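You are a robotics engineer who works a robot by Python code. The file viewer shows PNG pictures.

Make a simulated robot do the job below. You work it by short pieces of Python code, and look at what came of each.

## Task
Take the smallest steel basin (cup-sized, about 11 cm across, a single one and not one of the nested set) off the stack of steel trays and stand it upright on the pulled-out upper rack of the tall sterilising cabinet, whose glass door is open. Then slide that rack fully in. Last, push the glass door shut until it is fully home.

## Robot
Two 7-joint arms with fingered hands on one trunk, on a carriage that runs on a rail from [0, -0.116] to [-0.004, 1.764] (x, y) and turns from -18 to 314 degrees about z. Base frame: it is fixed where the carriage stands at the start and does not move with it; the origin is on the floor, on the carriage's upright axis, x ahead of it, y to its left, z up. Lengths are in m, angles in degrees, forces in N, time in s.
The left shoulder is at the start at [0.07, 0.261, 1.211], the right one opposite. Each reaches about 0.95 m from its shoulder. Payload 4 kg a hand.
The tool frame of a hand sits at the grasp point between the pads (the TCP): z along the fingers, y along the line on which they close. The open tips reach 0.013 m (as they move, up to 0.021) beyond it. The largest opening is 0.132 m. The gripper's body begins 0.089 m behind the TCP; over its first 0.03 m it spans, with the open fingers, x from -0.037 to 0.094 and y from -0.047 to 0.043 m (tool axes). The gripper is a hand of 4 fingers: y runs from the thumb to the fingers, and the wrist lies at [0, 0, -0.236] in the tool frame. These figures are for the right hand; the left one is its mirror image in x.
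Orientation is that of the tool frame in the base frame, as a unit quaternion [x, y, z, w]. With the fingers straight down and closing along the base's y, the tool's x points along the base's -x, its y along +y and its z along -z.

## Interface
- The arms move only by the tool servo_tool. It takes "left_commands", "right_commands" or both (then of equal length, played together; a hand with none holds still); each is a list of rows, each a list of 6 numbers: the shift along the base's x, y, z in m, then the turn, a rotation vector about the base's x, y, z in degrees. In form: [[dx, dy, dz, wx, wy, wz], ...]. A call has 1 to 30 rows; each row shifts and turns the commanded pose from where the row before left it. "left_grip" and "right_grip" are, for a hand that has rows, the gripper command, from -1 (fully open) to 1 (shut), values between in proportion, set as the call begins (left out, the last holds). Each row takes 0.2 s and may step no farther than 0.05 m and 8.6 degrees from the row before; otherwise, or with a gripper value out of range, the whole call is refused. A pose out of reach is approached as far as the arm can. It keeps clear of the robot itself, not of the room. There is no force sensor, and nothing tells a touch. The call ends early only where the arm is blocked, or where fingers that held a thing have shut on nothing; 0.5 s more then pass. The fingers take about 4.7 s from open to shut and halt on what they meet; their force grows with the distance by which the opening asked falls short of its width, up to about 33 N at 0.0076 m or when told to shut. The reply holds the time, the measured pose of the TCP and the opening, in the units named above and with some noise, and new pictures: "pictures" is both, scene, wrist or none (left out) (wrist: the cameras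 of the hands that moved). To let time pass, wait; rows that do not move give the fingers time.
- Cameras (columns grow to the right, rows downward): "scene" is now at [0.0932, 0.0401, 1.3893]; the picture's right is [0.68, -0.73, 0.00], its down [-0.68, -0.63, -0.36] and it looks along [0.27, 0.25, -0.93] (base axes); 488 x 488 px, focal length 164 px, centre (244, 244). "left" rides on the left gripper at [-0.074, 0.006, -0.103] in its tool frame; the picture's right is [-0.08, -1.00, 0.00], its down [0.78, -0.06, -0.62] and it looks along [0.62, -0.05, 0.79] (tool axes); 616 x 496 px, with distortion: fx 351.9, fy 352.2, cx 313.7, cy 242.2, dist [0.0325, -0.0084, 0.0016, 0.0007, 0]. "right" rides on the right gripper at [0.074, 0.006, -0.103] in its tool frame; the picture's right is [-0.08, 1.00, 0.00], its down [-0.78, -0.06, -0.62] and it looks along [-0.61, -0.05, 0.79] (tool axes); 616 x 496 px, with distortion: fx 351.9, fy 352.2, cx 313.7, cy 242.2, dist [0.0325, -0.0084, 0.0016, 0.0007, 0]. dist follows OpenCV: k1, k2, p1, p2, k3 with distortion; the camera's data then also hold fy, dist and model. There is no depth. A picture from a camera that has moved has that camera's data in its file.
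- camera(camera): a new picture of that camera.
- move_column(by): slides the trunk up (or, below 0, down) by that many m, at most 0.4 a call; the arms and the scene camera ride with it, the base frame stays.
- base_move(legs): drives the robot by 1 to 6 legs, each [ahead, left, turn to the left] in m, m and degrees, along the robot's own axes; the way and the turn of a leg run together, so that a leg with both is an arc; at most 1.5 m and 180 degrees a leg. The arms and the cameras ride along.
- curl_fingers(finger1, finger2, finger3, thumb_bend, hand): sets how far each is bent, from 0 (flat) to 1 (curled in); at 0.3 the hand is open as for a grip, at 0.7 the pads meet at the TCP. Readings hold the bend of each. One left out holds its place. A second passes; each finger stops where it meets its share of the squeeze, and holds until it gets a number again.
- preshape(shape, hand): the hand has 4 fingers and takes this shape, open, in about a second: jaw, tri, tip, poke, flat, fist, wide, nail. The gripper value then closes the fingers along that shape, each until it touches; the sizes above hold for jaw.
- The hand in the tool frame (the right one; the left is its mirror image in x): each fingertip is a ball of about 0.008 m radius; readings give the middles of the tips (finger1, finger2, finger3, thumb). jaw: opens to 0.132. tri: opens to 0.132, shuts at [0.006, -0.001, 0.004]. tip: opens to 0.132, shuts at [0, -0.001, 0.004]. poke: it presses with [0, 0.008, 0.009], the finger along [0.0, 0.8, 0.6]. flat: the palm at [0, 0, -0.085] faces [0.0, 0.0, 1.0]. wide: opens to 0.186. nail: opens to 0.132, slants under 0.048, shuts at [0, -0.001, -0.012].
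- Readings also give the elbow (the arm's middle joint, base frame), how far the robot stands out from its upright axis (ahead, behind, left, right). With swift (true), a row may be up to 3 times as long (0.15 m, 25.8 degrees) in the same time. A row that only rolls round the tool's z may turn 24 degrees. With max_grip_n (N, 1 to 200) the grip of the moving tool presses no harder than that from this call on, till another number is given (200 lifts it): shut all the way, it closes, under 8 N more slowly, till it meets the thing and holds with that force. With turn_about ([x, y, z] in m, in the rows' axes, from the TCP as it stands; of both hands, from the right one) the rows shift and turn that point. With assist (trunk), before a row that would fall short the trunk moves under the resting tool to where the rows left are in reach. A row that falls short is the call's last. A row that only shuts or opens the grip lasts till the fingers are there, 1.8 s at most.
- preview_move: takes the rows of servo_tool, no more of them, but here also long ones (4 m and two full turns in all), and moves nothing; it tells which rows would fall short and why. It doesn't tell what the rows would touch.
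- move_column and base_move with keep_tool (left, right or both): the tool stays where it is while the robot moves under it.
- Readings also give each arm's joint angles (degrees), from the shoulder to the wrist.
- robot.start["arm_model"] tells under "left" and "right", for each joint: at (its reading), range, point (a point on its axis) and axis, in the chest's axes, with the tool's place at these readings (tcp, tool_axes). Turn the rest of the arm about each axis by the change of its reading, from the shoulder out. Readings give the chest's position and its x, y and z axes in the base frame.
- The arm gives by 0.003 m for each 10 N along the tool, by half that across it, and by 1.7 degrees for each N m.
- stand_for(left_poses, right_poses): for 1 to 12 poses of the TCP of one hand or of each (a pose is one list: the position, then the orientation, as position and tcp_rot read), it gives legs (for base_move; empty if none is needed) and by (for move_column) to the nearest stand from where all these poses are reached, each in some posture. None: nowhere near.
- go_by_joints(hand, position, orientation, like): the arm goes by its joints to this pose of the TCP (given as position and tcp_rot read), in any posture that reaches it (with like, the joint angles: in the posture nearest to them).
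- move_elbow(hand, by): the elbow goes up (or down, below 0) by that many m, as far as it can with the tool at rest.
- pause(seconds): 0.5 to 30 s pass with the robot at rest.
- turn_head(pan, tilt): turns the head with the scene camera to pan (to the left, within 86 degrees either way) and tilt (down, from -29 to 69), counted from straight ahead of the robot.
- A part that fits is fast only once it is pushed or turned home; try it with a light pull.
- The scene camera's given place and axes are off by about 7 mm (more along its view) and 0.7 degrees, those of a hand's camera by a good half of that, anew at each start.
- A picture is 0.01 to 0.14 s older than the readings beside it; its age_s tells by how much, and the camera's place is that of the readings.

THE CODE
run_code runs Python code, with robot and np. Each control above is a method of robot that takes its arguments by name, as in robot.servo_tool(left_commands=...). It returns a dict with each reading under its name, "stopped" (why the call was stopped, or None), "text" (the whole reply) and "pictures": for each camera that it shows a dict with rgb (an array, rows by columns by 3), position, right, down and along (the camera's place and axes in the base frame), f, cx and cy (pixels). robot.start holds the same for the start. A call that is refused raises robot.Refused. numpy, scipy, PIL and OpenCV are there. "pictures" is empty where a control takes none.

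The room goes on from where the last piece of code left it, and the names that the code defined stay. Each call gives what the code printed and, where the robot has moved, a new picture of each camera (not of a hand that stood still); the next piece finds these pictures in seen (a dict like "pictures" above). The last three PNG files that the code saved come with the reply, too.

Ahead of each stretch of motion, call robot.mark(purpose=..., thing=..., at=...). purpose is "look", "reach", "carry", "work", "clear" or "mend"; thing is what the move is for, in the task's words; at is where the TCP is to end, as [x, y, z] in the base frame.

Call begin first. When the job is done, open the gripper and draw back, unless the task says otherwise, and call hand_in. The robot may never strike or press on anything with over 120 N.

Request:
begin()

```text
The code runs in /workdir/runs/start0.
time_s: 0.0
left_position: [0.3568, 0.4558, 1.0702]
left_tcp_rot: [0.0, 1.0, 0.0, 0.001]
left_opening: 0.1319
left_shape: jaw
left_bend: [0.3, 0.3, 0.3, 0.3]
left_fingertips: [[-0.023, 0.0743, 0.0043], [-0.0006, 0.0746, 0.0046], [0.023, 0.0747, 0.0056], [0.0005, -0.0765, 0.0042]]
left_joint angles: [13.5, 116.4, -16.4, 119.2, -67.9, 76.5, -70.3]
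left_elbow: [0.0619, 0.5997, 1.375]
right_position: [0.5371, 0.1038, 1.1519]
right_tcp_rot: [0.0, 1.0, 0.0, 0.0]
right_opening: 0.1319
right_shape: jaw
right_bend: [0.3, 0.3, 0.3, 0.3]
right_fingertips: [[0.0224, 0.0737, 0.0052], [0.0, 0.0739, 0.0051], [-0.0226, 0.0735, 0.0054], [-0.0003, -0.0748, 0.0032]]
right_joint angles: [97.4, -4.7, -69.4, 81.7, 94.8, -110.7, -1.5]
right_elbow: [0.435, -0.2038, 1.2673]
trunk travel left (down, up): [-0.688, 0.252]
robot x, y, heading: [-0.0019, 0.0016, -0.0]
stands out: [0.578, 0.219, 1.974, 0.327]
chest position: [0.0007, -0.001, 1.2106]
chest axes: [[1.0, 0.0, 0.0], [0.0, 1.0, 0.0], [0.0, 0.0, 1.0]]
head pan, tilt: [42.8, 68.8]
at 0 s; pictures: scene, right, left
```

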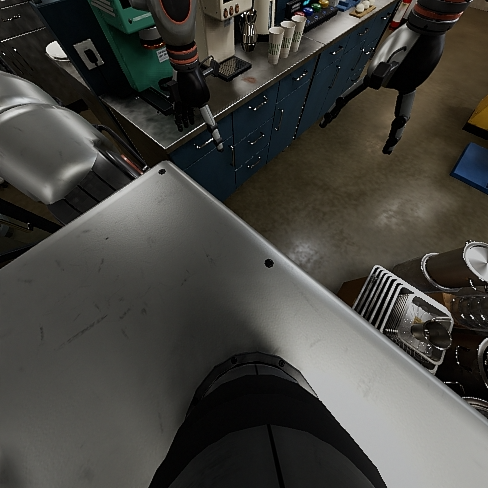

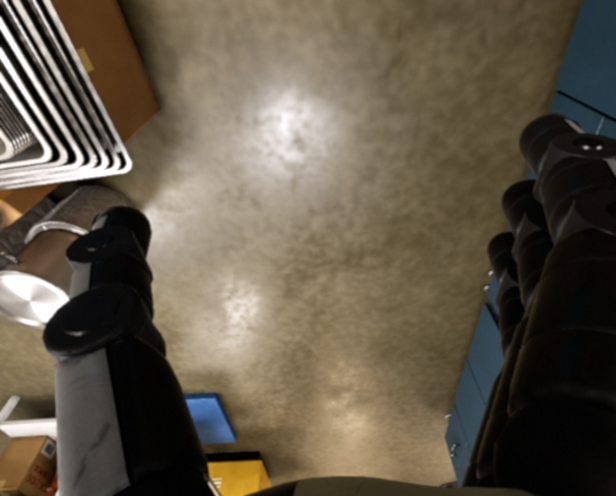

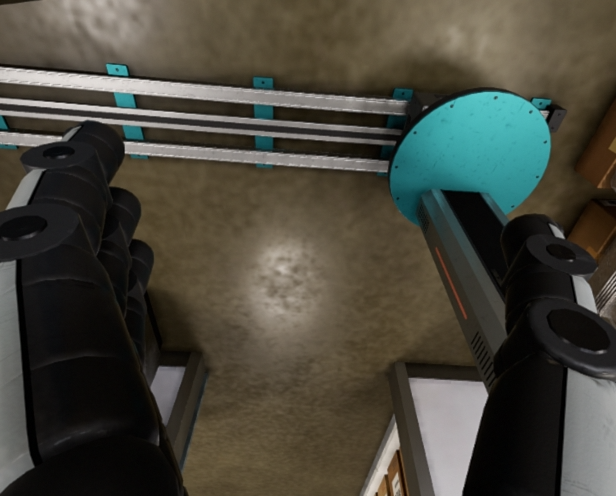

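```python
import json
from PIL import Image
s=robot.start
for k,v in s.items():
    if k not in('pictures','text'): print(k, v)
for k,p in s['pictures'].items():
    print(k,{a:b for a,b in p.items() if a!='rgb'})
Image.fromarray(s['pictures']['scene']['rgb']).resize((1464,1464),Image.LANCZOS).save('s0.png')
```

```text
stopped None
time_s 0.0
left_position [0.3568, 0.4558, 1.0702]
left_tcp_rot [0.0, 1.0, 0.0, 0.001]
left_opening 0.1319
left_shape jaw
left_bend [0.3, 0.3, 0.3, 0.3]
left_fingertips [[-0.023, 0.0743, 0.0043], [-0.0006, 0.0746, 0.0046], [0.023, 0.0747, 0.0056], [0.0005, -0.0765, 0.0042]]
left_joint angles [13.5, 116.4, -16.4, 119.2, -67.9, 76.5, -70.3]
left_elbow [0.0619, 0.5997, 1.375]
right_position [0.5371, 0.1038, 1.1519]
right_tcp_rot [0.0, 1.0, 0.0, 0.0]
right_opening 0.1319
right_shape jaw
right_bend [0.3, 0.3, 0.3, 0.3]
right_fingertips [[0.0224, 0.0737, 0.0052], [0.0, 0.0739, 0.0051], [-0.0226, 0.0735, 0.0054], [-0.0003, -0.0748, 0.0032]]
right_joint angles [97.4, -4.7, -69.4, 81.7, 94.8, -110.7, -1.5]
right_elbow [0.435, -0.2038, 1.2673]
trunk travel left (down, up) [-0.688, 0.252]
robot x, y, heading [-0.0019, 0.0016, -0.0]
stands out [0.578, 0.219, 1.974, 0.327]
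chest position [0.0007, -0.001, 1.2106]
chest axes [[1.0, 0.0, 0.0], [0.0, 1.0, 0.0], [0.0, 0.0, 1.0]]
head pan, tilt [42.8, 68.8]
arm_model {'left': {'at': [13.46, 116.43, -16.45, 119.25, -67.9, 76.53, -70.31], 'range': [[-66.0, 170.0], [-23.0, 147.0], [-147.0, 147.0], [2.0, 144.0], [-164.0, 164.0], [-115.0, 115.0], [-172.0, 172.0]], 'point': [[0.07, 0.1879, 0.0], [0.07, 0.261, 0.0], [0.0584, 0.3611, 0.0484], [0.0625, 0.5986, 0.1606], [0.1717, 0.5904, 0.1475], [0.3557, 0.4558, 0.0954], [0.3557, 0.4558, 0.0404]], 'axis': [[0.0, -1.0, 0.0], [0.9725, 0.0, 0.2328], [0.1036, -0.8955, -0.4329], [-0.0755, 0.4269, -0.9011], [-0.916, 0.3275, 0.2319], [0.3368, 0.9416, 0.0004], [-0.0011, -0.0001, 1.0]], 'slides': [False, False, False, False, False, False, False], 'tcp': [0.3559, 0.4558, -0.1409], 'tool_axes': [[-1.0, -0.0002, -0.0011], [-0.0002, 1.0, 0.0001], [0.0011, 0.0001, -1.0]]}, 'right': {'at': [97.39, -4.67, -69.4, 81.66, 94.76, -110.74, -1.46], 'range': [[-66.0, 170.0], [-23.0, 147.0], [-147.0, 147.0], [2.0, 144.0], [-164.0, 164.0], [-115.0, 115.0], [-172.0, 172.0]], 'point': [[0.07, -0.1879, 0.0], [0.07, -0.261, 0.0], [0.1805, -0.252, 0.0143], [0.4345, -0.2015, 0.0584], [0.4682, -0.1044, 0.0982], [0.5383, 0.104, 0.1778], [0.5383, 0.104, 0.1228]], 'axis': [[0.0, -1.0, 0.0], [0.1285, 0.0, -0.9917], [0.9884, 0.0814, 0.1281], [-0.0919, -0.3507, 0.932], [0.024, 0.9349, 0.3542], [0.9997, -0.0256, -0.0001], [-0.0001, 0.0001, -1.0]], 'slides': [False, False, False, False, False, False, False], 'tcp': [0.5383, 0.104, -0.0586], 'tool_axes': [[-1.0, 0.0002, 0.0001], [0.0002, 1.0, 0.0001], [-0.0001, 0.0001, -1.0]]}}
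scene {'position': array([0.0932, 0.0401, 1.3893]), 'right': array([ 0.6798, -0.7334,  0.    ]), 'down': array([-0.6835, -0.6336, -0.3624]), 'along': array([ 0.2658,  0.2463, -0.932 ]), 'f': 163.5, 'cx': 244.0, 'cy': 244.0, 'age_s': 0.1}
right {'position': array([0.464 , 0.1106, 1.2561]), 'right': array([7.830e-02, 9.969e-01, 7.000e-04]), 'down': array([ 0.7854, -0.0621,  0.6159]), 'along': array([ 0.6141, -0.0477, -0.7879]), 'f': 351.9, 'cx': 313.7, 'cy': 242.2, 'fy': 352.2, 'dist': array([ 0.0325, -0.0084,  0.0016,  0.0007,  0.    ]), 'model': 'radial', 'age_s': 0.129}
left {'position': array([0.4297, 0.4627, 1.1728]), 'right': array([ 7.71e-02, -9.97e-01, -4.00e-04]), 'down': array([-0.7857, -0.061 ,  0.6156]), 'along': array([-0.6138, -0.0472, -0.788 ]), 'f': 351.9, 'cx': 313.7, 'cy': 242.2, 'fy': 352.2, 'dist': array([ 0.0325, -0.0084,  0.0016,  0.0007,  0.    ]), 'model': 'radial', 'age_s': 0.108}
at 0 s; pictures: s0.png
```

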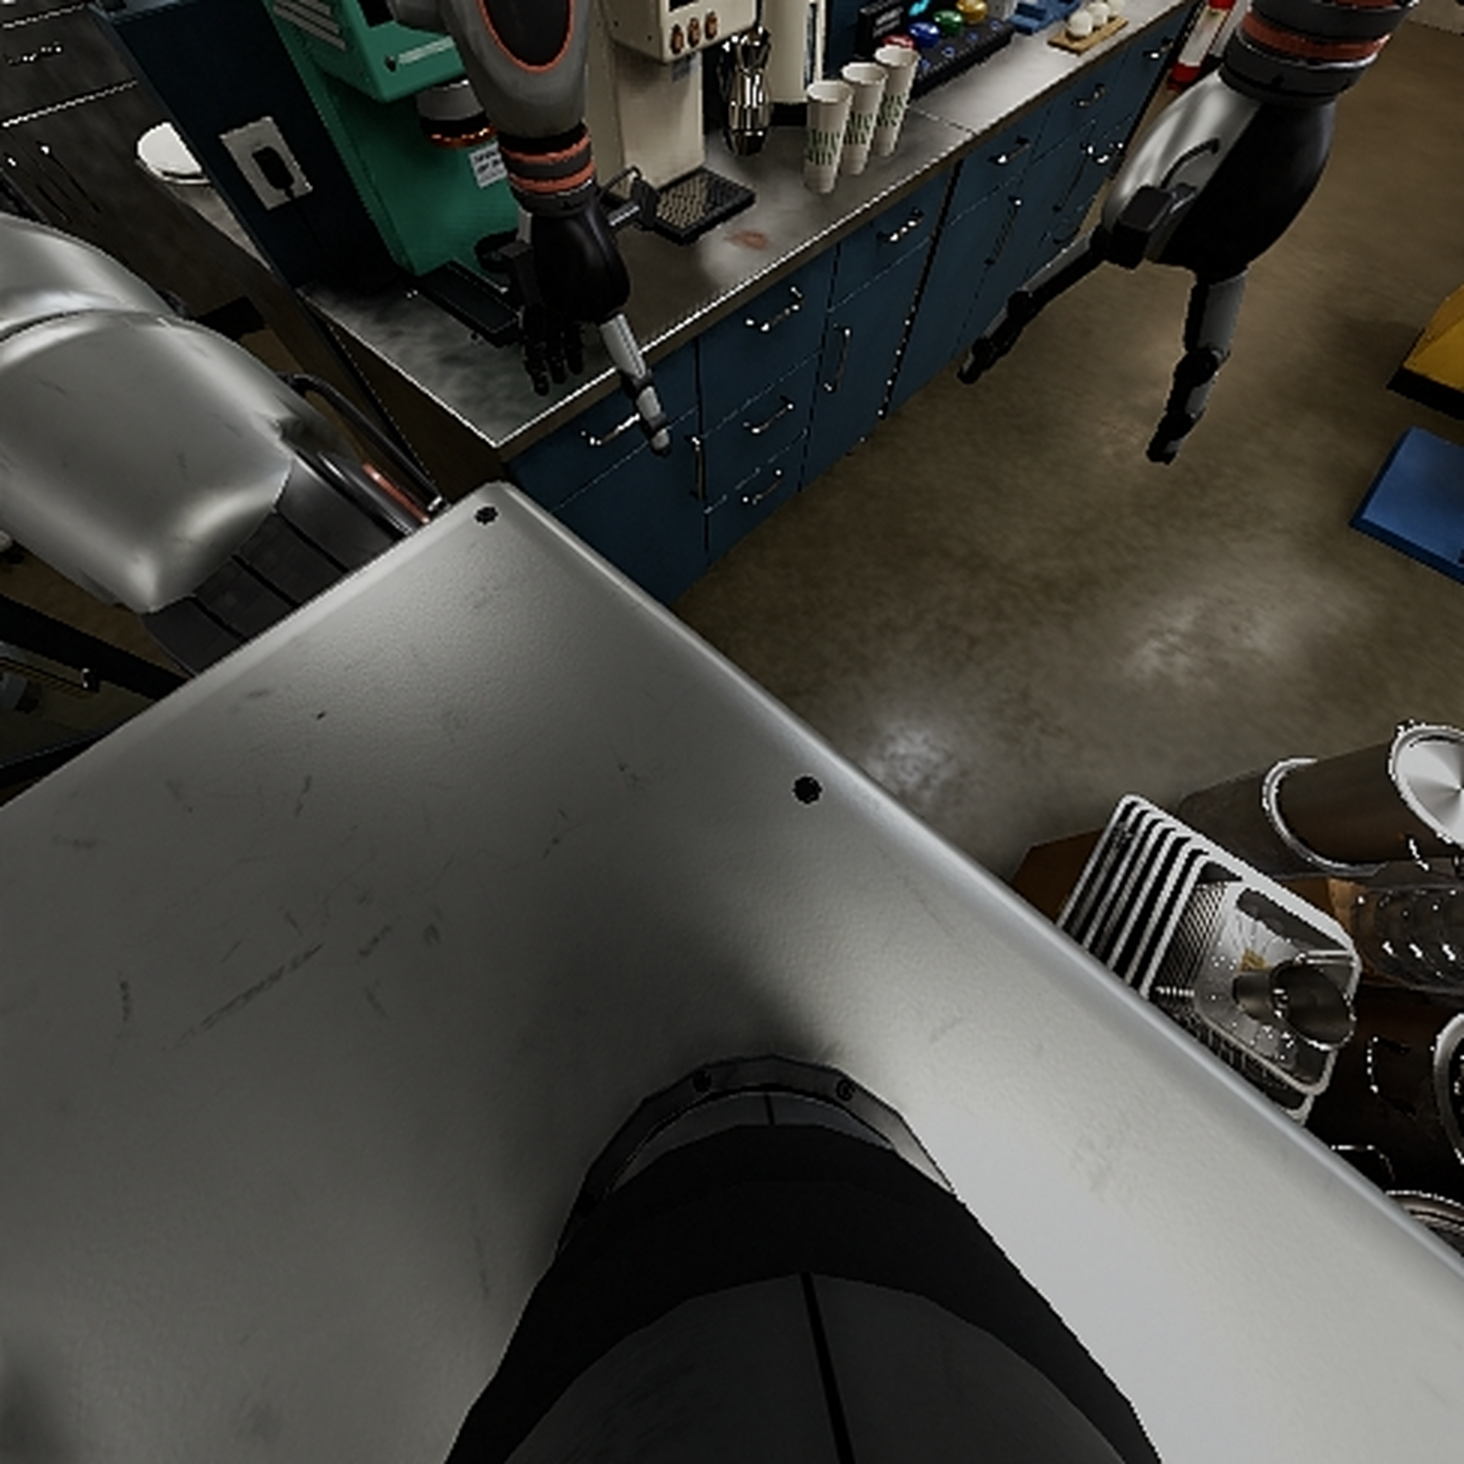

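```python
import cv2
def big(p,name,sc=3,box=None):
    im=Image.fromarray(p['rgb'])
    if box: im=im.crop(box)
    im=im.resize((int(im.width*sc),int(im.height*sc)),Image.LANCZOS); im.save(name)
def gam(p,name,sc=3,box=None,g=0.6):
    a=(255*(p['rgb']/255.)**g).astype(np.uint8)
    im=Image.fromarray(a)
    if box: im=im.crop(box)
    im=im.resize((int(im.width*sc),int(im.height*sc)),Image.LANCZOS); im.save(name)
def info(p): print({a:(np.round(b,4).tolist() if isinstance(b,np.ndarray) else b) for a,b in p.items() if a!='rgb'})
P={}
P['s0']=s['pictures']['scene'];P['r0']=s['pictures']['right'];P['l0']=s['pictures']['left']
robot.mark(purpose='look',thing='tall sterilising cabinet',at=s['right_position'])
r=robot.turn_head(pan=86,tilt=15); P['s1']=r['pictures']['scene']; info(P['s1'])
robot.mark(purpose='look',thing='smallest steel basin on the stack of steel trays',at=s['right_position'])
r=robot.turn_head(pan=-65,tilt=35); P['s2']=r['pictures']['scene']; info(P['s2'])
gam(P['s1'],'a.png');gam(P['s2'],'b.png')
```

```text
{'position': [0.0574, 0.101, 1.4704], 'right': [0.9974, -0.0725, 0.0], 'down': [-0.0188, -0.2594, -0.9656], 'along': [0.07, 0.9631, -0.2601], 'f': 163.5, 'cx': 244.0, 'cy': 244.0, 'age_s': 0.123}
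{'position': [0.09, -0.0859, 1.4358], 'right': [-0.9067, -0.4217, 0.0], 'down': [-0.2425, 0.5213, -0.8182], 'along': [0.345, -0.7419, -0.5749], 'f': 163.5, 'cx': 244.0, 'cy': 244.0, 'age_s': 0.105}
at 4 s; pictures: scene, a.png, b.png
```

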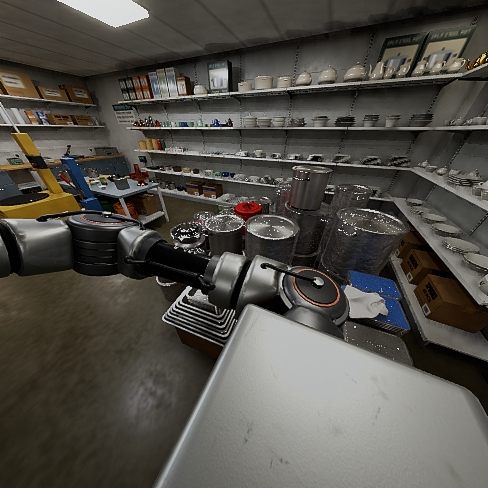

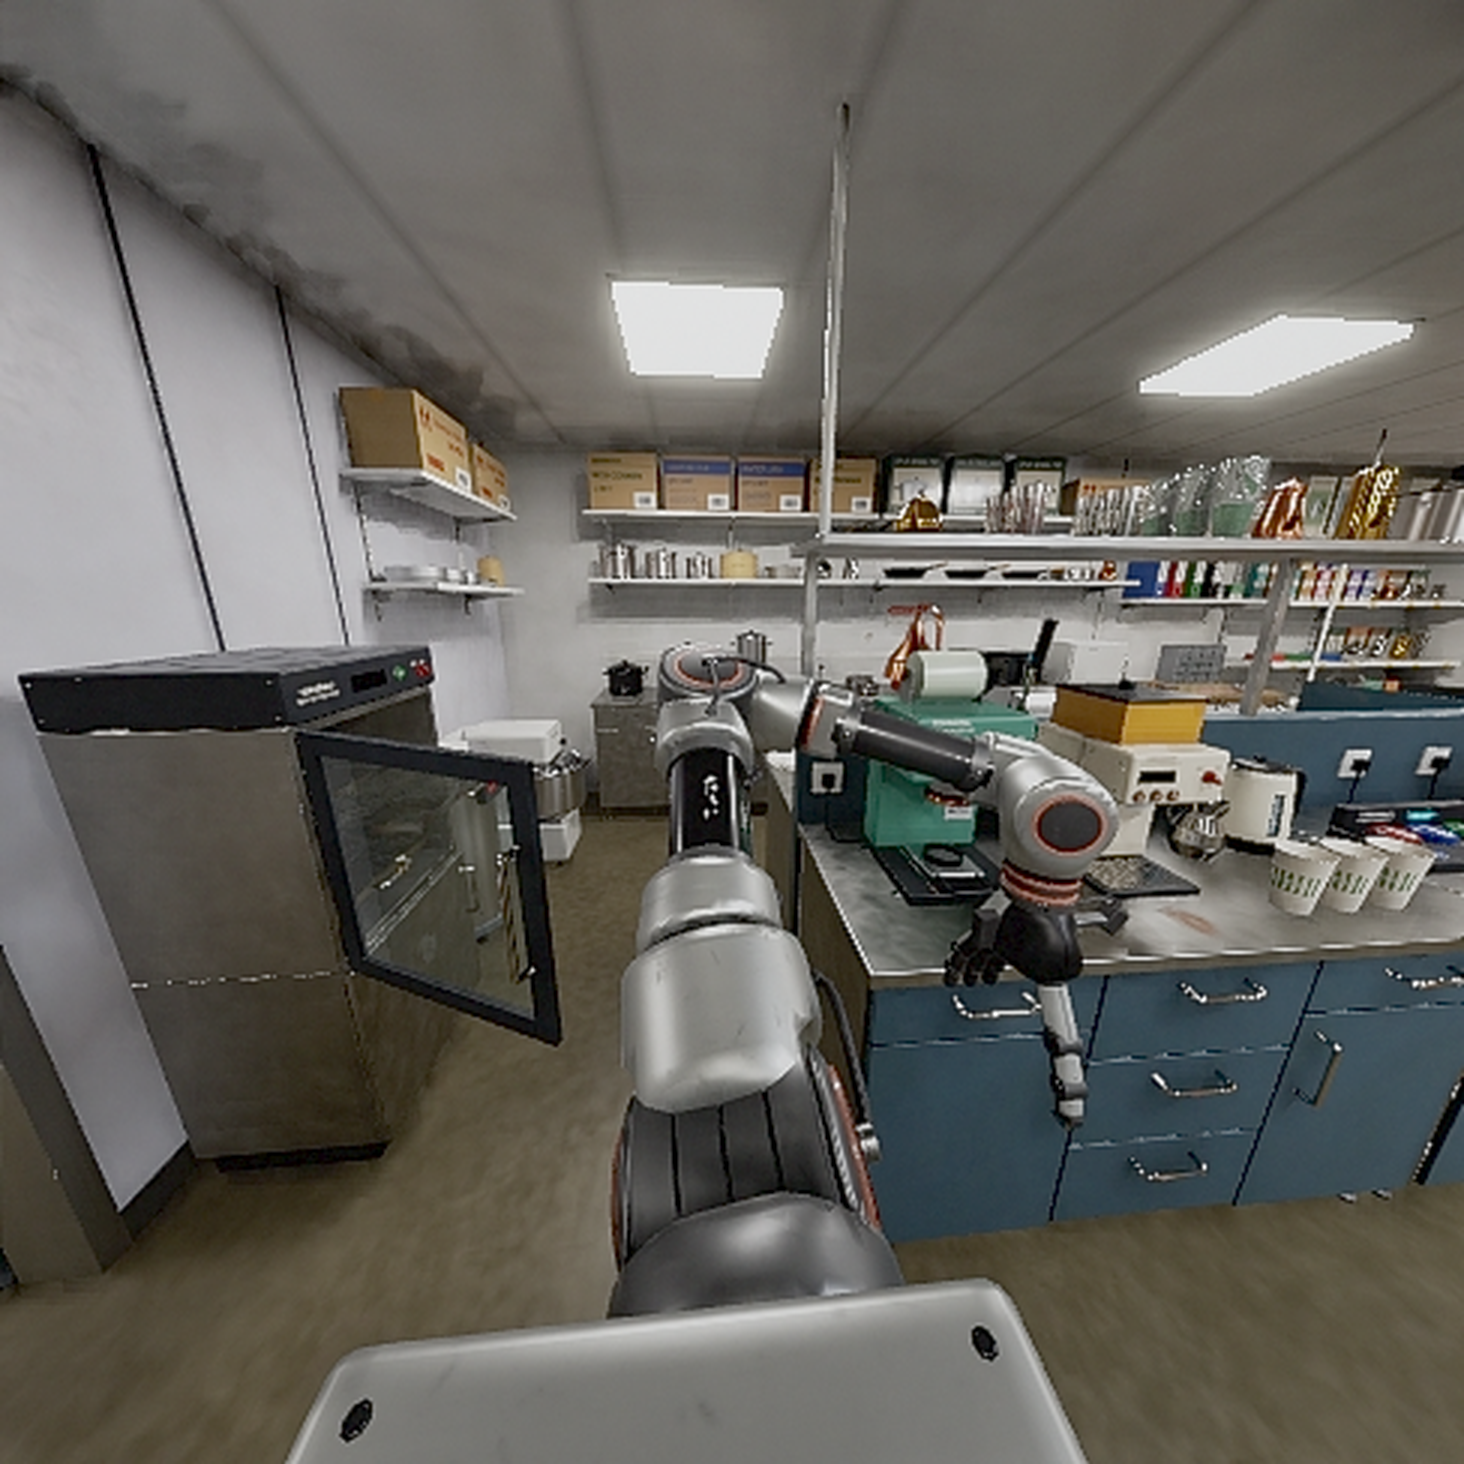

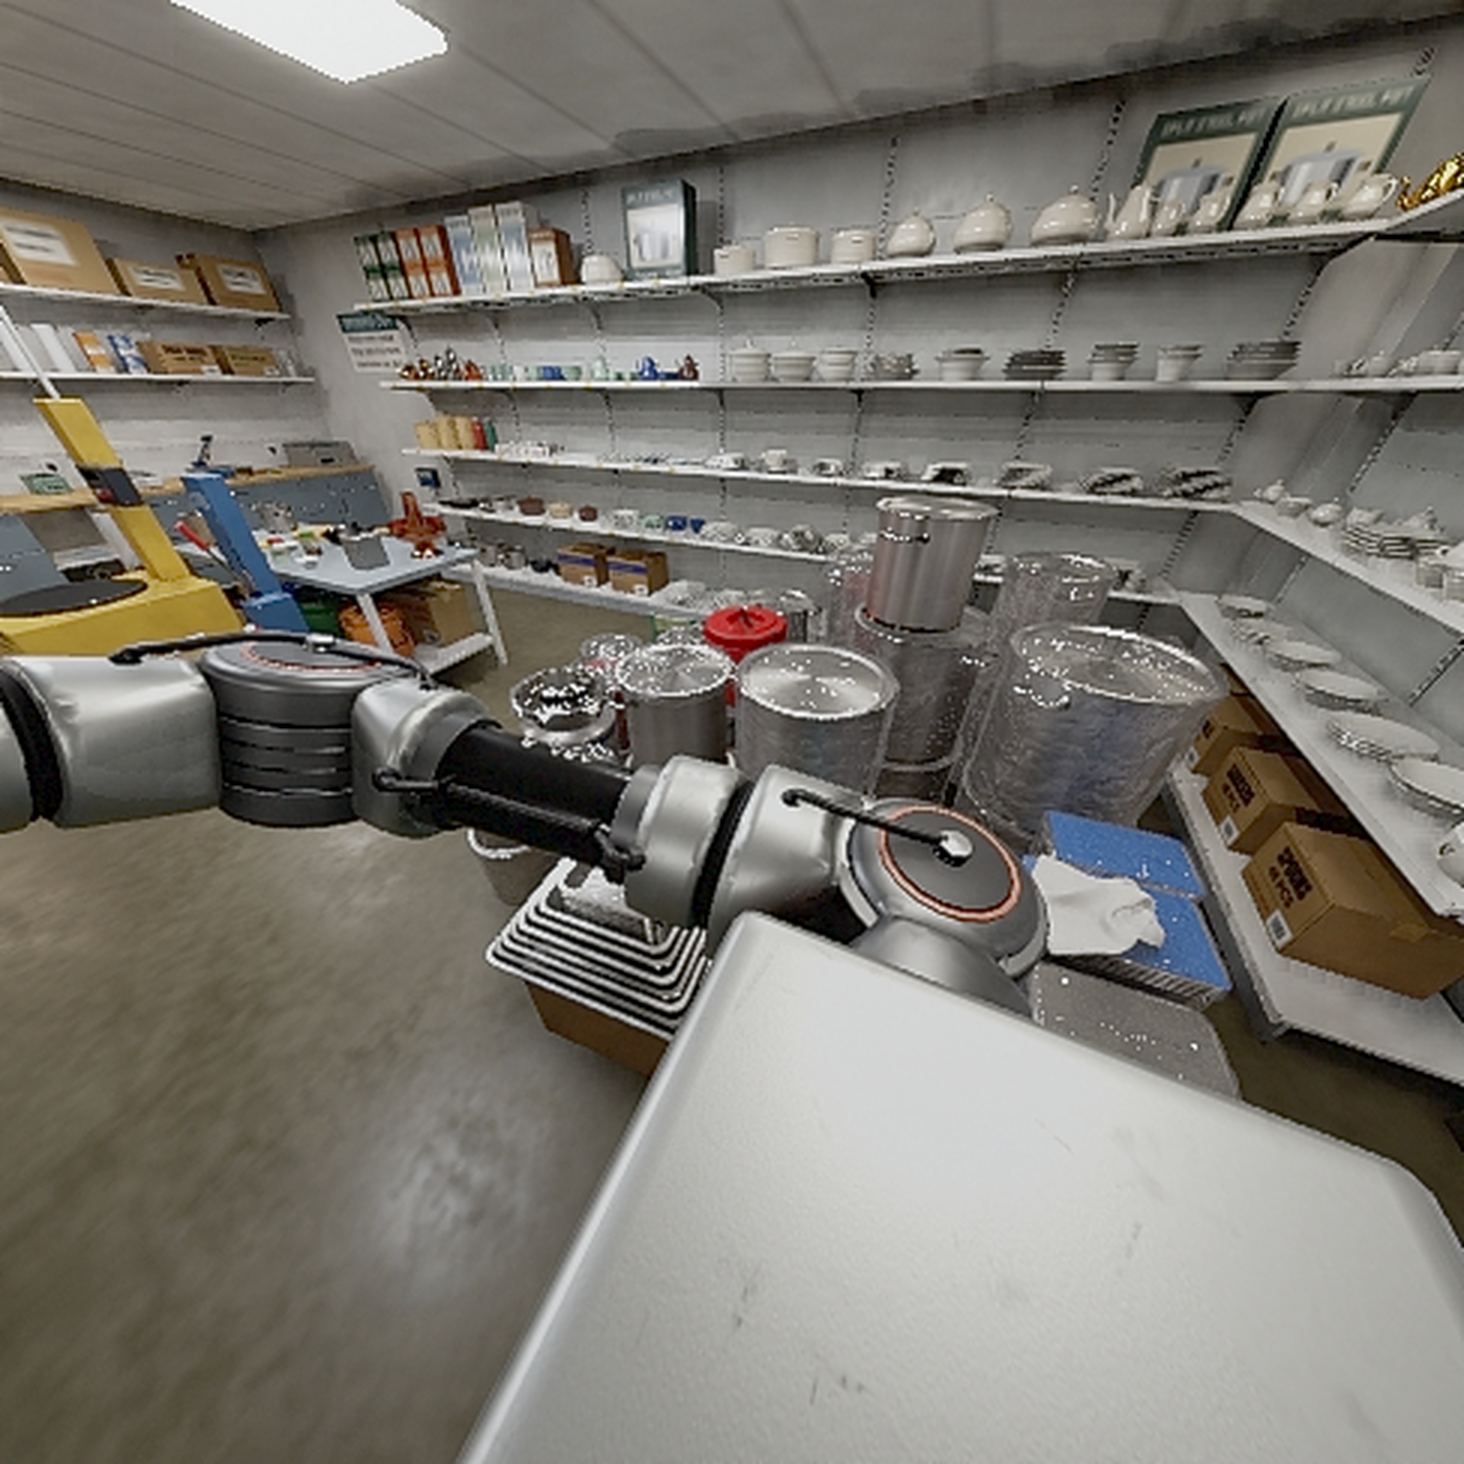

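```python
from scipy.spatial.transform import Rotation as Rot
from scipy.optimize import least_squares
np.set_printoptions(precision=4,suppress=True)
def KD(p):
    K=np.array([[p['f'],0,p['cx']],[0,p.get('fy',p['f']),p['cy']],[0,0,1.]]); D=np.array(p.get('dist',np.zeros(5)),float); return K,D
def ray(p,u,v):
    K,D=KD(p); x,y=cv2.undistortPoints(np.array([[[u,v]]],float),K,D)[0,0]
    d=x*np.array(p['right'])+y*np.array(p['down'])+np.array(p['along']); return np.array(p['position']),d/np.linalg.norm(d)
def proj(p,X):
    X=np.atleast_2d(np.array(X,float))-p['position']; R=np.array([p['right'],p['down'],p['along']]); Y=X@R.T
    K,D=KD(p); return cv2.projectPoints(Y,np.zeros(3),np.zeros(3),K,D)[0][:,0]
def onp(p,u,v,val,ax=2):
    o,d=ray(p,u,v); return o+d*(val-o[ax])/d[ax]
def tri(*obs):
    A=np.zeros((3,3));b=np.zeros(3)
    for p,u,v in obs:
        o,d=ray(p,u,v);M=np.eye(3)-np.outer(d,d);A+=M;b+=M@o
    X=np.linalg.solve(A,b); return X,[np.round(proj(p,X)[0]-[u,v],1).tolist() for p,u,v in obs]
print('tray low corner',tri((P['s0'],1128/3,797/3),(P['s2'],487/3,957/3),(P['r0'],131,170)))
p=P['s1']
print('cab foot front',onp(p,385/3,1157/3,0),'back',onp(p,218/3,1172/3,0))
print('counter foot',onp(p,900/3,1242/3,0.1),onp(p,1237/3,1205/3,0.1),'corner',onp(p,872/3,975/3,0.9))
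gam(P['s0'],'a.png',8,(340,220,488,420),0.7)
gam(P['s1'],'b.png',6,(0,200,210,400),0.6)
gam(P['r0'],'c.png',2,None,0.7)
```

```text
tray low corner (array([ 0.862 , -0.4168,  0.3632]), [[1.8, -0.5], [0.5, 0.0], [2.3, -2.3]])
cab foot front [-0.8166  1.1596  0.    ] back [-1.2378  1.1538  0.    ]
counter foot [0.4824 0.8258 0.1   ] [1.2984 0.8353 0.1   ] corner [0.3242 0.7297 0.9   ]
at 4 s; pictures: a.png, b.png, c.png
```

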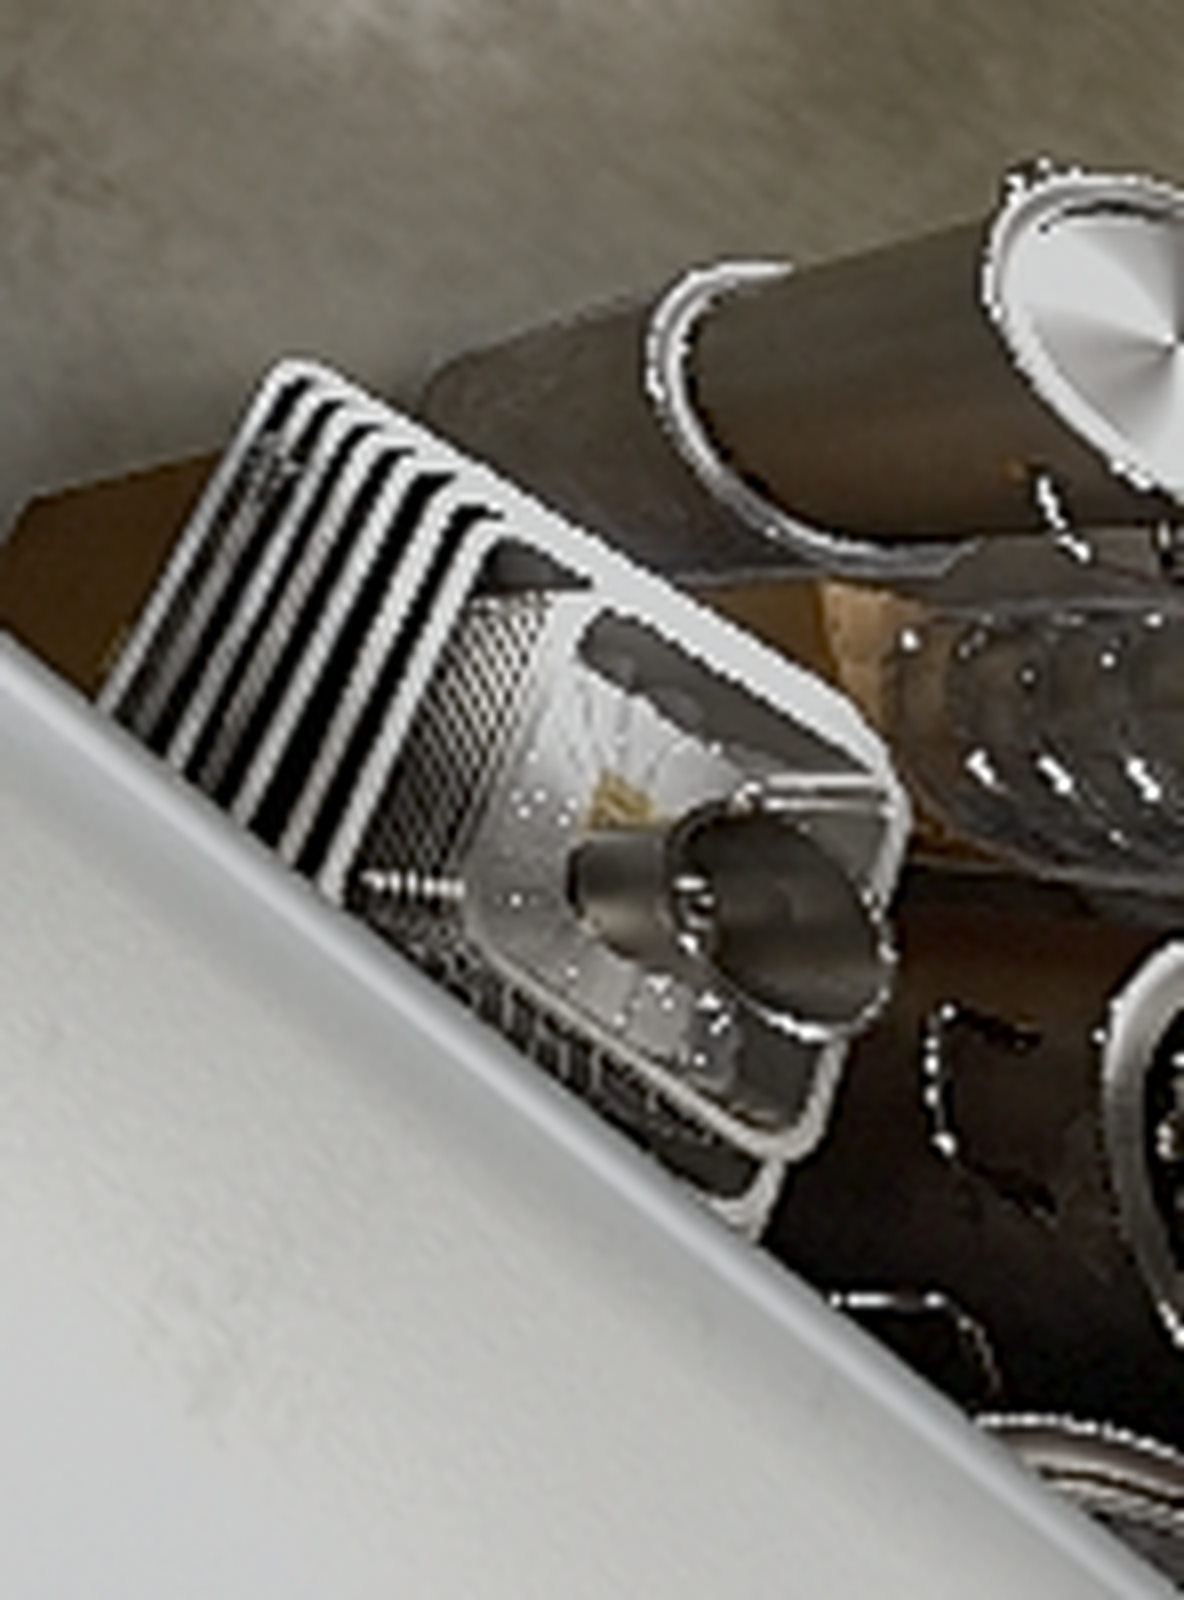

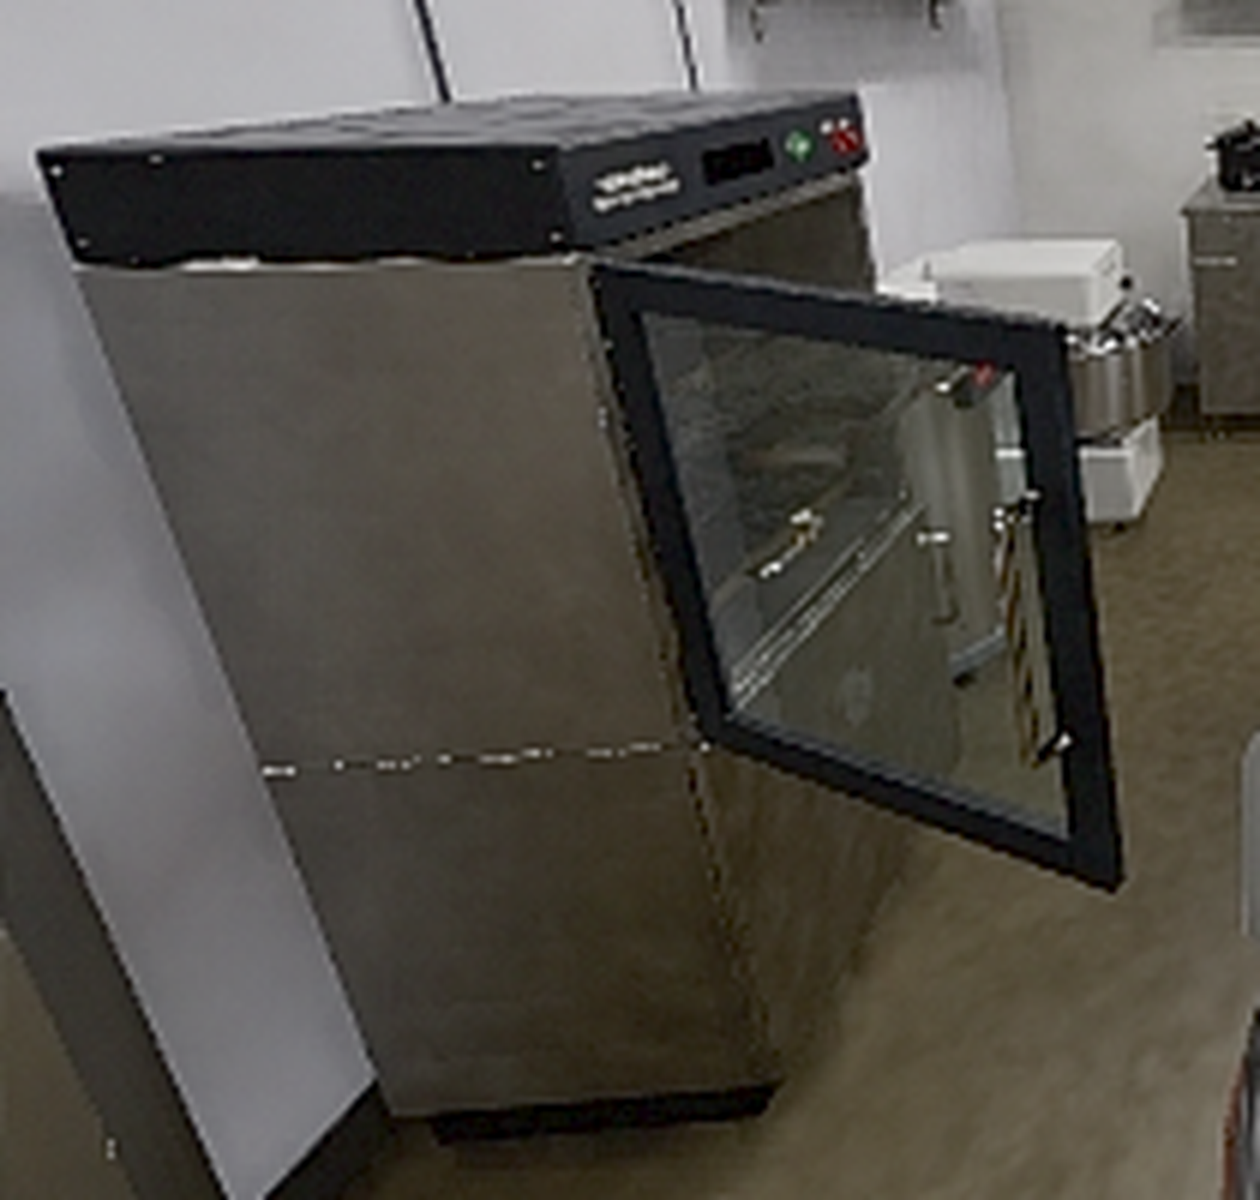

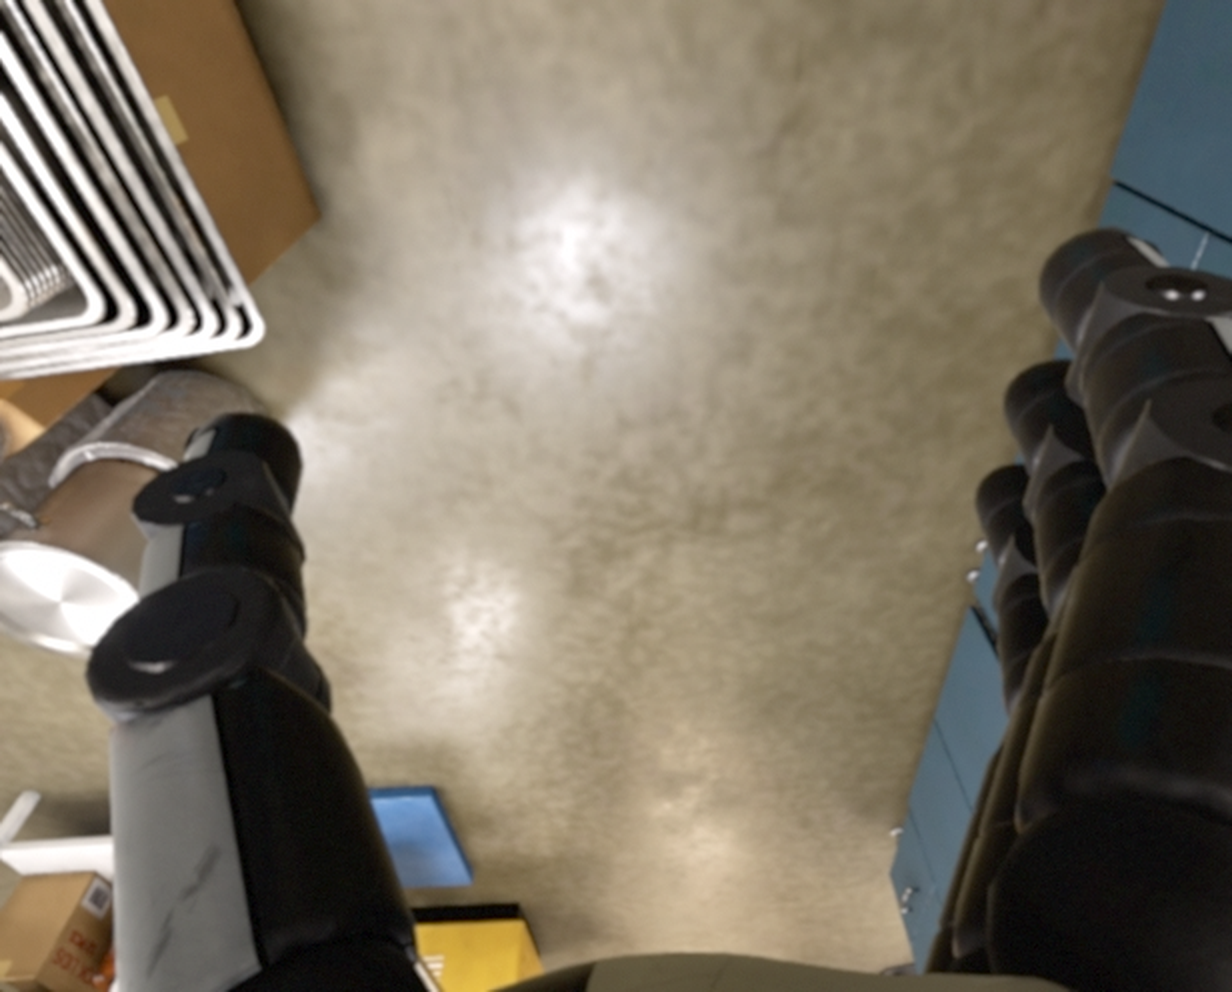

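```python
p=P['s0']
c=lambda x,y:(340+x/8-0.5,220+y/8-0.5)
print('top tray corner',tri((p,*c(560,600)),(P['r0'],11,156)))
print('7th tray corner',tri((p,*c(495,522)),(P['r0'],50,157)))
rim=[c(*q) for q in [(665,850),(690,808),(745,797),(820,830),(880,910),(888,975),(850,1028),(800,1028),(740,995),(690,935)]]
def fitcircle(obs,x0,r=None,z=None):
    def res(x):
        out=[]
        rr=r if r else x[3]; zz=z if z else x[2]
        for p,pts in obs:
            t=np.linspace(0,2*np.pi,720)
            C=proj(p,np.c_[x[0]+rr*np.cos(t),x[1]+rr*np.sin(t),zz+0*t])
            for q in pts:
                d=np.linalg.norm(C-q,axis=1); i=d.argmin(); tg=C[(i+1)%719]-C[i-1 if i else 718]; n=np.array([-tg[1],tg[0]])/np.linalg.norm(tg)
                out.append((np.array(q)-C[i])@n)
        return np.array(out)
    f=least_squares(res,x0,diff_step=1e-3,x_scale=0.01); return f.x,np.round(f.fun,1)
print(fitcircle([(p,rim)],[0.45,-0.6,0.68,0.055],r=0.055))
for z in (0.55,0.6,0.65,0.7): print(z,onp(p,*c(778,915),z),[onp(p,*c(*q),z)[:2] for q in [(560,600),(460,930),(800,1160),(905,790)]])
p=P['s1']; c=lambda x,y:(x/6-0.5,200+y/6-0.5)
for nm,q in dict(hingetop=(590,262),hingebot=(700,748),top=(557,146),foot=(775,1083),backtop=(38,152)).items(): print(nm,onp(p,*c(*q),1.13,1))
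ht=onp(p,*c(590,262),1.13,1); hb=onp(p,*c(700,748),1.13,1); tp=onp(p,*c(557,146),1.13,1)
print('free bottom',onp(p,*c(1120,890),hb[2]),'free top',onp(p,*c(1063,326),ht[2]))
print('far top',onp(p,*c(857,95),tp[0],0))
```

```text
top tray corner (array([ 0.7334, -0.5585,  0.5151]), [[5.2, -0.0], [6.5, -6.6]])
7th tray corner (array([ 0.7615, -0.5125,  0.4873]), [[1.9, 0.1], [2.7, -2.3]])
(array([ 0.5759, -0.6297,  0.6038,  0.055 ]), array([ 0.3,  0.2, -0.1, -0. , -0.1, -0.2,  0.4,  0.1, -0.3, -0.5]))
0.55 [ 0.6063 -0.6771  0.55  ] [array([ 0.6904, -0.5161]), array([ 0.4764, -0.548 ]), array([ 0.4956, -0.7282]), array([ 0.723 , -0.7079])]
0.6 [ 0.5757 -0.6343  0.6   ] [array([ 0.6548, -0.4829]), array([ 0.4536, -0.513 ]), array([ 0.4716, -0.6824]), array([ 0.6855, -0.6633])]
0.65 [ 0.5451 -0.5916  0.65  ] [array([ 0.6192, -0.4498]), array([ 0.4308, -0.4779]), array([ 0.4477, -0.6366]), array([ 0.6479, -0.6188])]
0.7 [ 0.5146 -0.5489  0.7   ] [array([ 0.5837, -0.4167]), array([ 0.4079, -0.4429]), array([ 0.4237, -0.5909]), array([ 0.6104, -0.5742])]
hingetop [-0.764   1.13    1.2153]
hingebot [-0.7715  1.13    0.6248]
top [-0.7687  1.13    1.3338]
foot [-0.7792  1.13    0.1001]
backtop [-1.2352  1.13    1.3329]
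free bottom [-0.228   0.8989  0.6248] free top [-0.2167  0.8847  1.2153]
far top [-0.7687  1.6926  1.3332]
at 4 s; pictures: none, as the robot has not moved
```

```python
p=P['s1']
a=p['rgb'][240:340,95:195].astype(float); a=np.clip((a-5)/55,0,1)**0.8*255
Image.fromarray(a.astype(np.uint8)).resize((1300,1300),Image.BICUBIC).save('a.png')
c=lambda x,y:(x/6-0.5,200+y/6-0.5)
print(onp(p,*c(920,380),1.66,1),onp(p,*c(790,460),1.45,1))
AM=s['arm_model']
def fk(hand,q,chest=np.zeros(3),axes=np.eye(3)):
    m=AM[hand]; R=np.eye(3); t=np.zeros(3); pts=[]
    for i in range(7):
        pt=np.array(m['point'][i]); ax=np.array(m['axis'][i]); ax=ax/np.linalg.norm(ax)
        pts.append(R@pt+t)
        Ri=Rot.from_rotvec(ax*np.radians(q[i]-m['at'][i])).as_matrix()
        t=t+R@(pt-Ri@pt); R=R@Ri
    A=np.array(axes).T
    tcp=R@np.array(m['tcp'])+t; T=R@np.array(m['tool_axes']).T
    return chest+A@tcp, A@T, chest+np.array(pts)@A.T
print(fk('right',np.zeros(7)))
def Rtool(az,lean):
    # camera side toward the robot; az = heading in which the fingers lean
    return Rot.from_euler('z',az,degrees=True)*Rot.from_euler('y',-lean,degrees=True)*Rot.from_quat([0,1,0,0])
print(robot.stand_for(right_poses=[[0.576,-0.63,0.58]+Rtool(-30,10).as_quat().tolist(),[0.53,-0.6,0.78]+Rtool(-30,10).as_quat().tolist()])['text'])
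r=robot.camera(camera='scene'); print(r['text'])
```

```text
[-0.7245  1.66    0.8758] [-0.8148  1.45    0.8393]
(array([ 0.0699, -0.3259, -0.9394]), array([[ 0.0001,  1.    , -0.0002],
       [ 1.    , -0.0001, -0.    ],
       [-0.    , -0.0002, -1.    ]]), array([[ 0.07  , -0.1879,  0.    ],
       [ 0.07  , -0.261 ,  0.    ],
       [ 0.07  , -0.2611, -0.1118],
       [ 0.1013, -0.2612, -0.3726],
       [ 0.07  , -0.2611, -0.4783],
       [ 0.07  , -0.3258, -0.703 ],
       [ 0.07  , -0.3258, -0.758 ]]))
legs: [[0.0002, -0.0729, 0.0]]
by: -0.2
taken
at 4 s; pictures: scene, a.png
```

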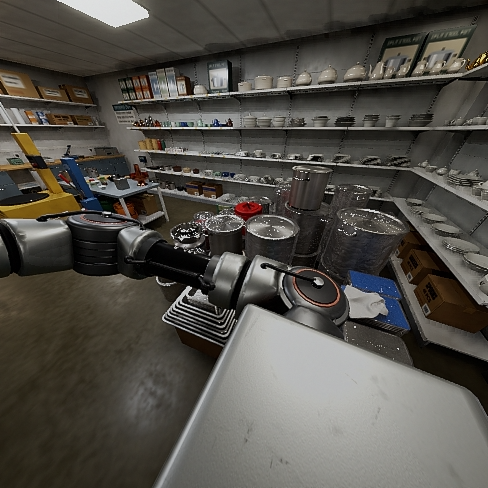

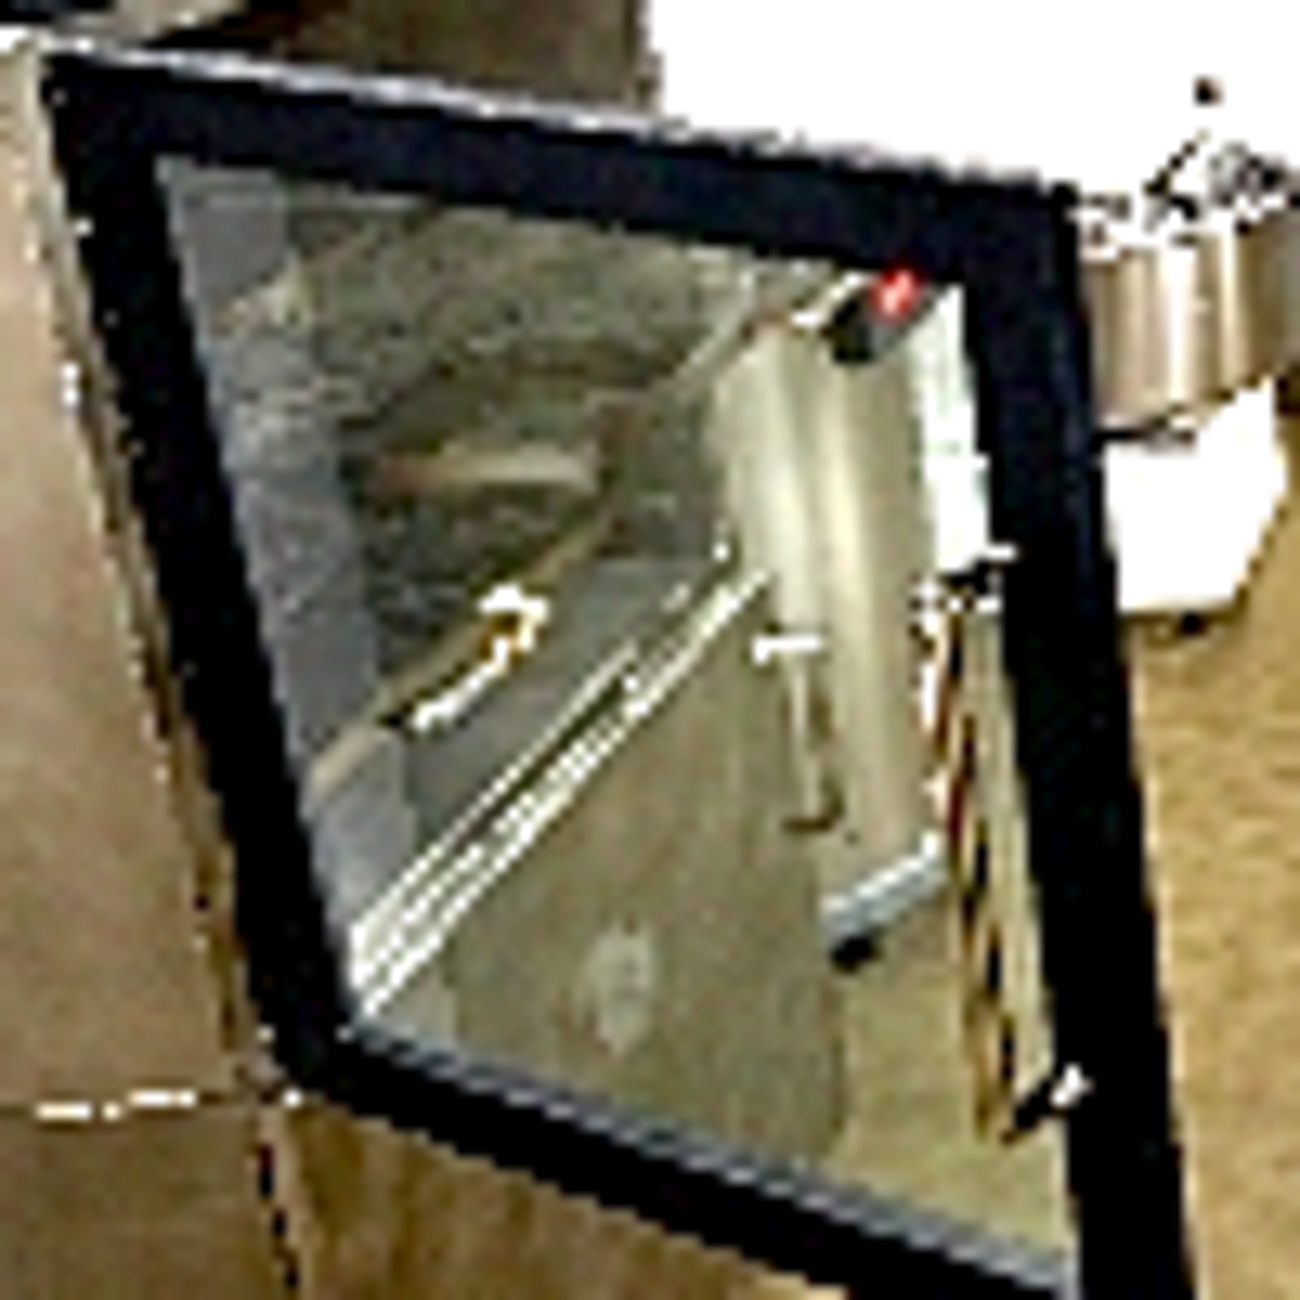

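```python
from scipy.spatial.transform import Slerp
from scipy.interpolate import PchipInterpolator
ST=dict(s)
def upd(r):
    for k,v in r.items():
        if k not in('pictures','text'): ST[k]=v
    return r
def pose(h): return np.array(ST[h+'_position']),Rot.from_quat(ST[h+'_tcp_rot'])
def ease(n,a=0.25):
    t=(np.arange(n)+.5)/n; v=np.minimum(1,np.minimum(t,1-t)/a+0.15); return np.r_[0,np.cumsum(v)]/v.sum()
def bez(C,t):
    C=[np.array(c,float) for c in C]
    from math import comb
    n=len(C)-1
    return sum(comb(n,i)*((1-t)**(n-i)*t**i)[:,None]*C[i] for i in range(n+1))
def torows(X,Rs):
    return [np.r_[X[i+1]-X[i],(Rs[i+1]*Rs[i].inv()).as_rotvec(degrees=True)].round(5).tolist() for i in range(len(X)-1)]
def path(h,ctrl,R1=None,n=None,step=0.045,ang=8,start=None):
    p0,R0=start or pose(h); R1=R1 if R1 is not None else R0
    tt=np.linspace(0,1,400); B=bez([p0]+list(ctrl),tt); L=np.r_[0,np.cumsum(np.linalg.norm(np.diff(B,axis=0),axis=1))]+1e-9*tt
    for m in ([n] if n else range(2,200)):
        e=ease(m); X=bez([p0]+list(ctrl),np.interp(e*L[-1],L,tt)); Rs=Slerp([0,1],Rot.concatenate([R0,R1]))(np.clip(e,0,1))
        rows=torows(X,Rs); A=np.array(rows)
        if np.linalg.norm(A[:,:3],axis=1).max()<=step and np.linalg.norm(A[:,3:],axis=1).max()<=ang: break
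    return rows
def show(r,hands=('right',)):
    upd(r); print('stopped:',r['stopped'],'t',r.get('time_s'))
    for h in hands:
        for k in('position','tcp_rot','opening','bend','fingertips','joint angles','elbow'): print(' ',h,k,ST.get(h+'_'+k))
    for k in('robot x, y, heading','chest position','stands out'): print(' ',k,ST.get(k))
B0=np.array([0.576,-0.63,0.604]); Rg=Rtool(-36,30); zg=Rg.apply([0,0,1]); xg=Rg.apply([1,0,0])
pre=B0-0.15*zg+0.01*xg; print(pre,zg,xg)
rows=path('right',[[0.55,-0.25,1.05],pre-0.12*zg,pre],Rg); print(len(rows))
print(robot.preview_move(right_commands=rows)['text'])
```

```text
[ 0.5083 -0.5808  0.7289] [ 0.4045 -0.2939 -0.866 ] [-0.7006  0.509  -0.5   ]
23
every row is in reach
right fingertips at the last pose, as now bent (base frame): [[0.539, -0.511, 0.714], [0.555, -0.522, 0.725], [0.571, -0.534, 0.737], [0.467, -0.643, 0.726]]
at 4 s; pictures: scene
```

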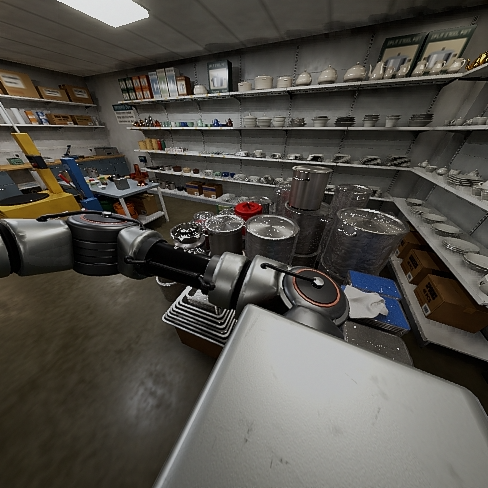

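```python
robot.mark(purpose='reach',thing='smallest steel basin',at=pre.tolist())
r=robot.servo_tool(right_commands=rows,pictures='both'); show(r)
P['s3']=r['pictures']['scene'];P['r3']=r['pictures']['right']; info(P['r3'])
gam(P['r3'],'a.png',2.5,None,0.8); gam(P['s3'],'b.png',7,(130,200,330,380),0.7)
```

```text
stopped: None t 9.3
  right position [0.5094, -0.5819, 0.7302]
  right tcp_rot [0.296, 0.919, -0.08, 0.246]
  right opening 0.1319
  right bend [0.3, 0.3, 0.3, 0.3]
  right fingertips [[0.0224, 0.0737, 0.0052], [0.0, 0.0739, 0.0051], [-0.0226, 0.0735, 0.0054], [-0.0003, -0.0748, 0.0032]]
  right joint angles [62.5, 76.1, -112.8, 104.0, 22.9, -45.5, 16.2]
  right elbow [0.17, -0.6168, 1.1433]
  robot x, y, heading [-0.0019, 0.0016, -0.0]
  chest position [0.0009, -0.0011, 1.2109]
  stands out [0.585, 0.219, 1.974, 0.687]
{'position': [0.4185, -0.5098, 0.7828], 'right': [0.6377, 0.7694, 0.0368], 'down': [0.2671, -0.2657, 0.9263], 'along': [0.7225, -0.5808, -0.375], 'f': 351.9, 'cx': 313.7, 'cy': 242.2, 'fy': 352.2, 'dist': [0.0325, -0.0084, 0.0016, 0.0007, 0.0], 'model': 'radial', 'age_s': 0.115}
at 9 s; pictures: scene, right, a.png, b.png
```

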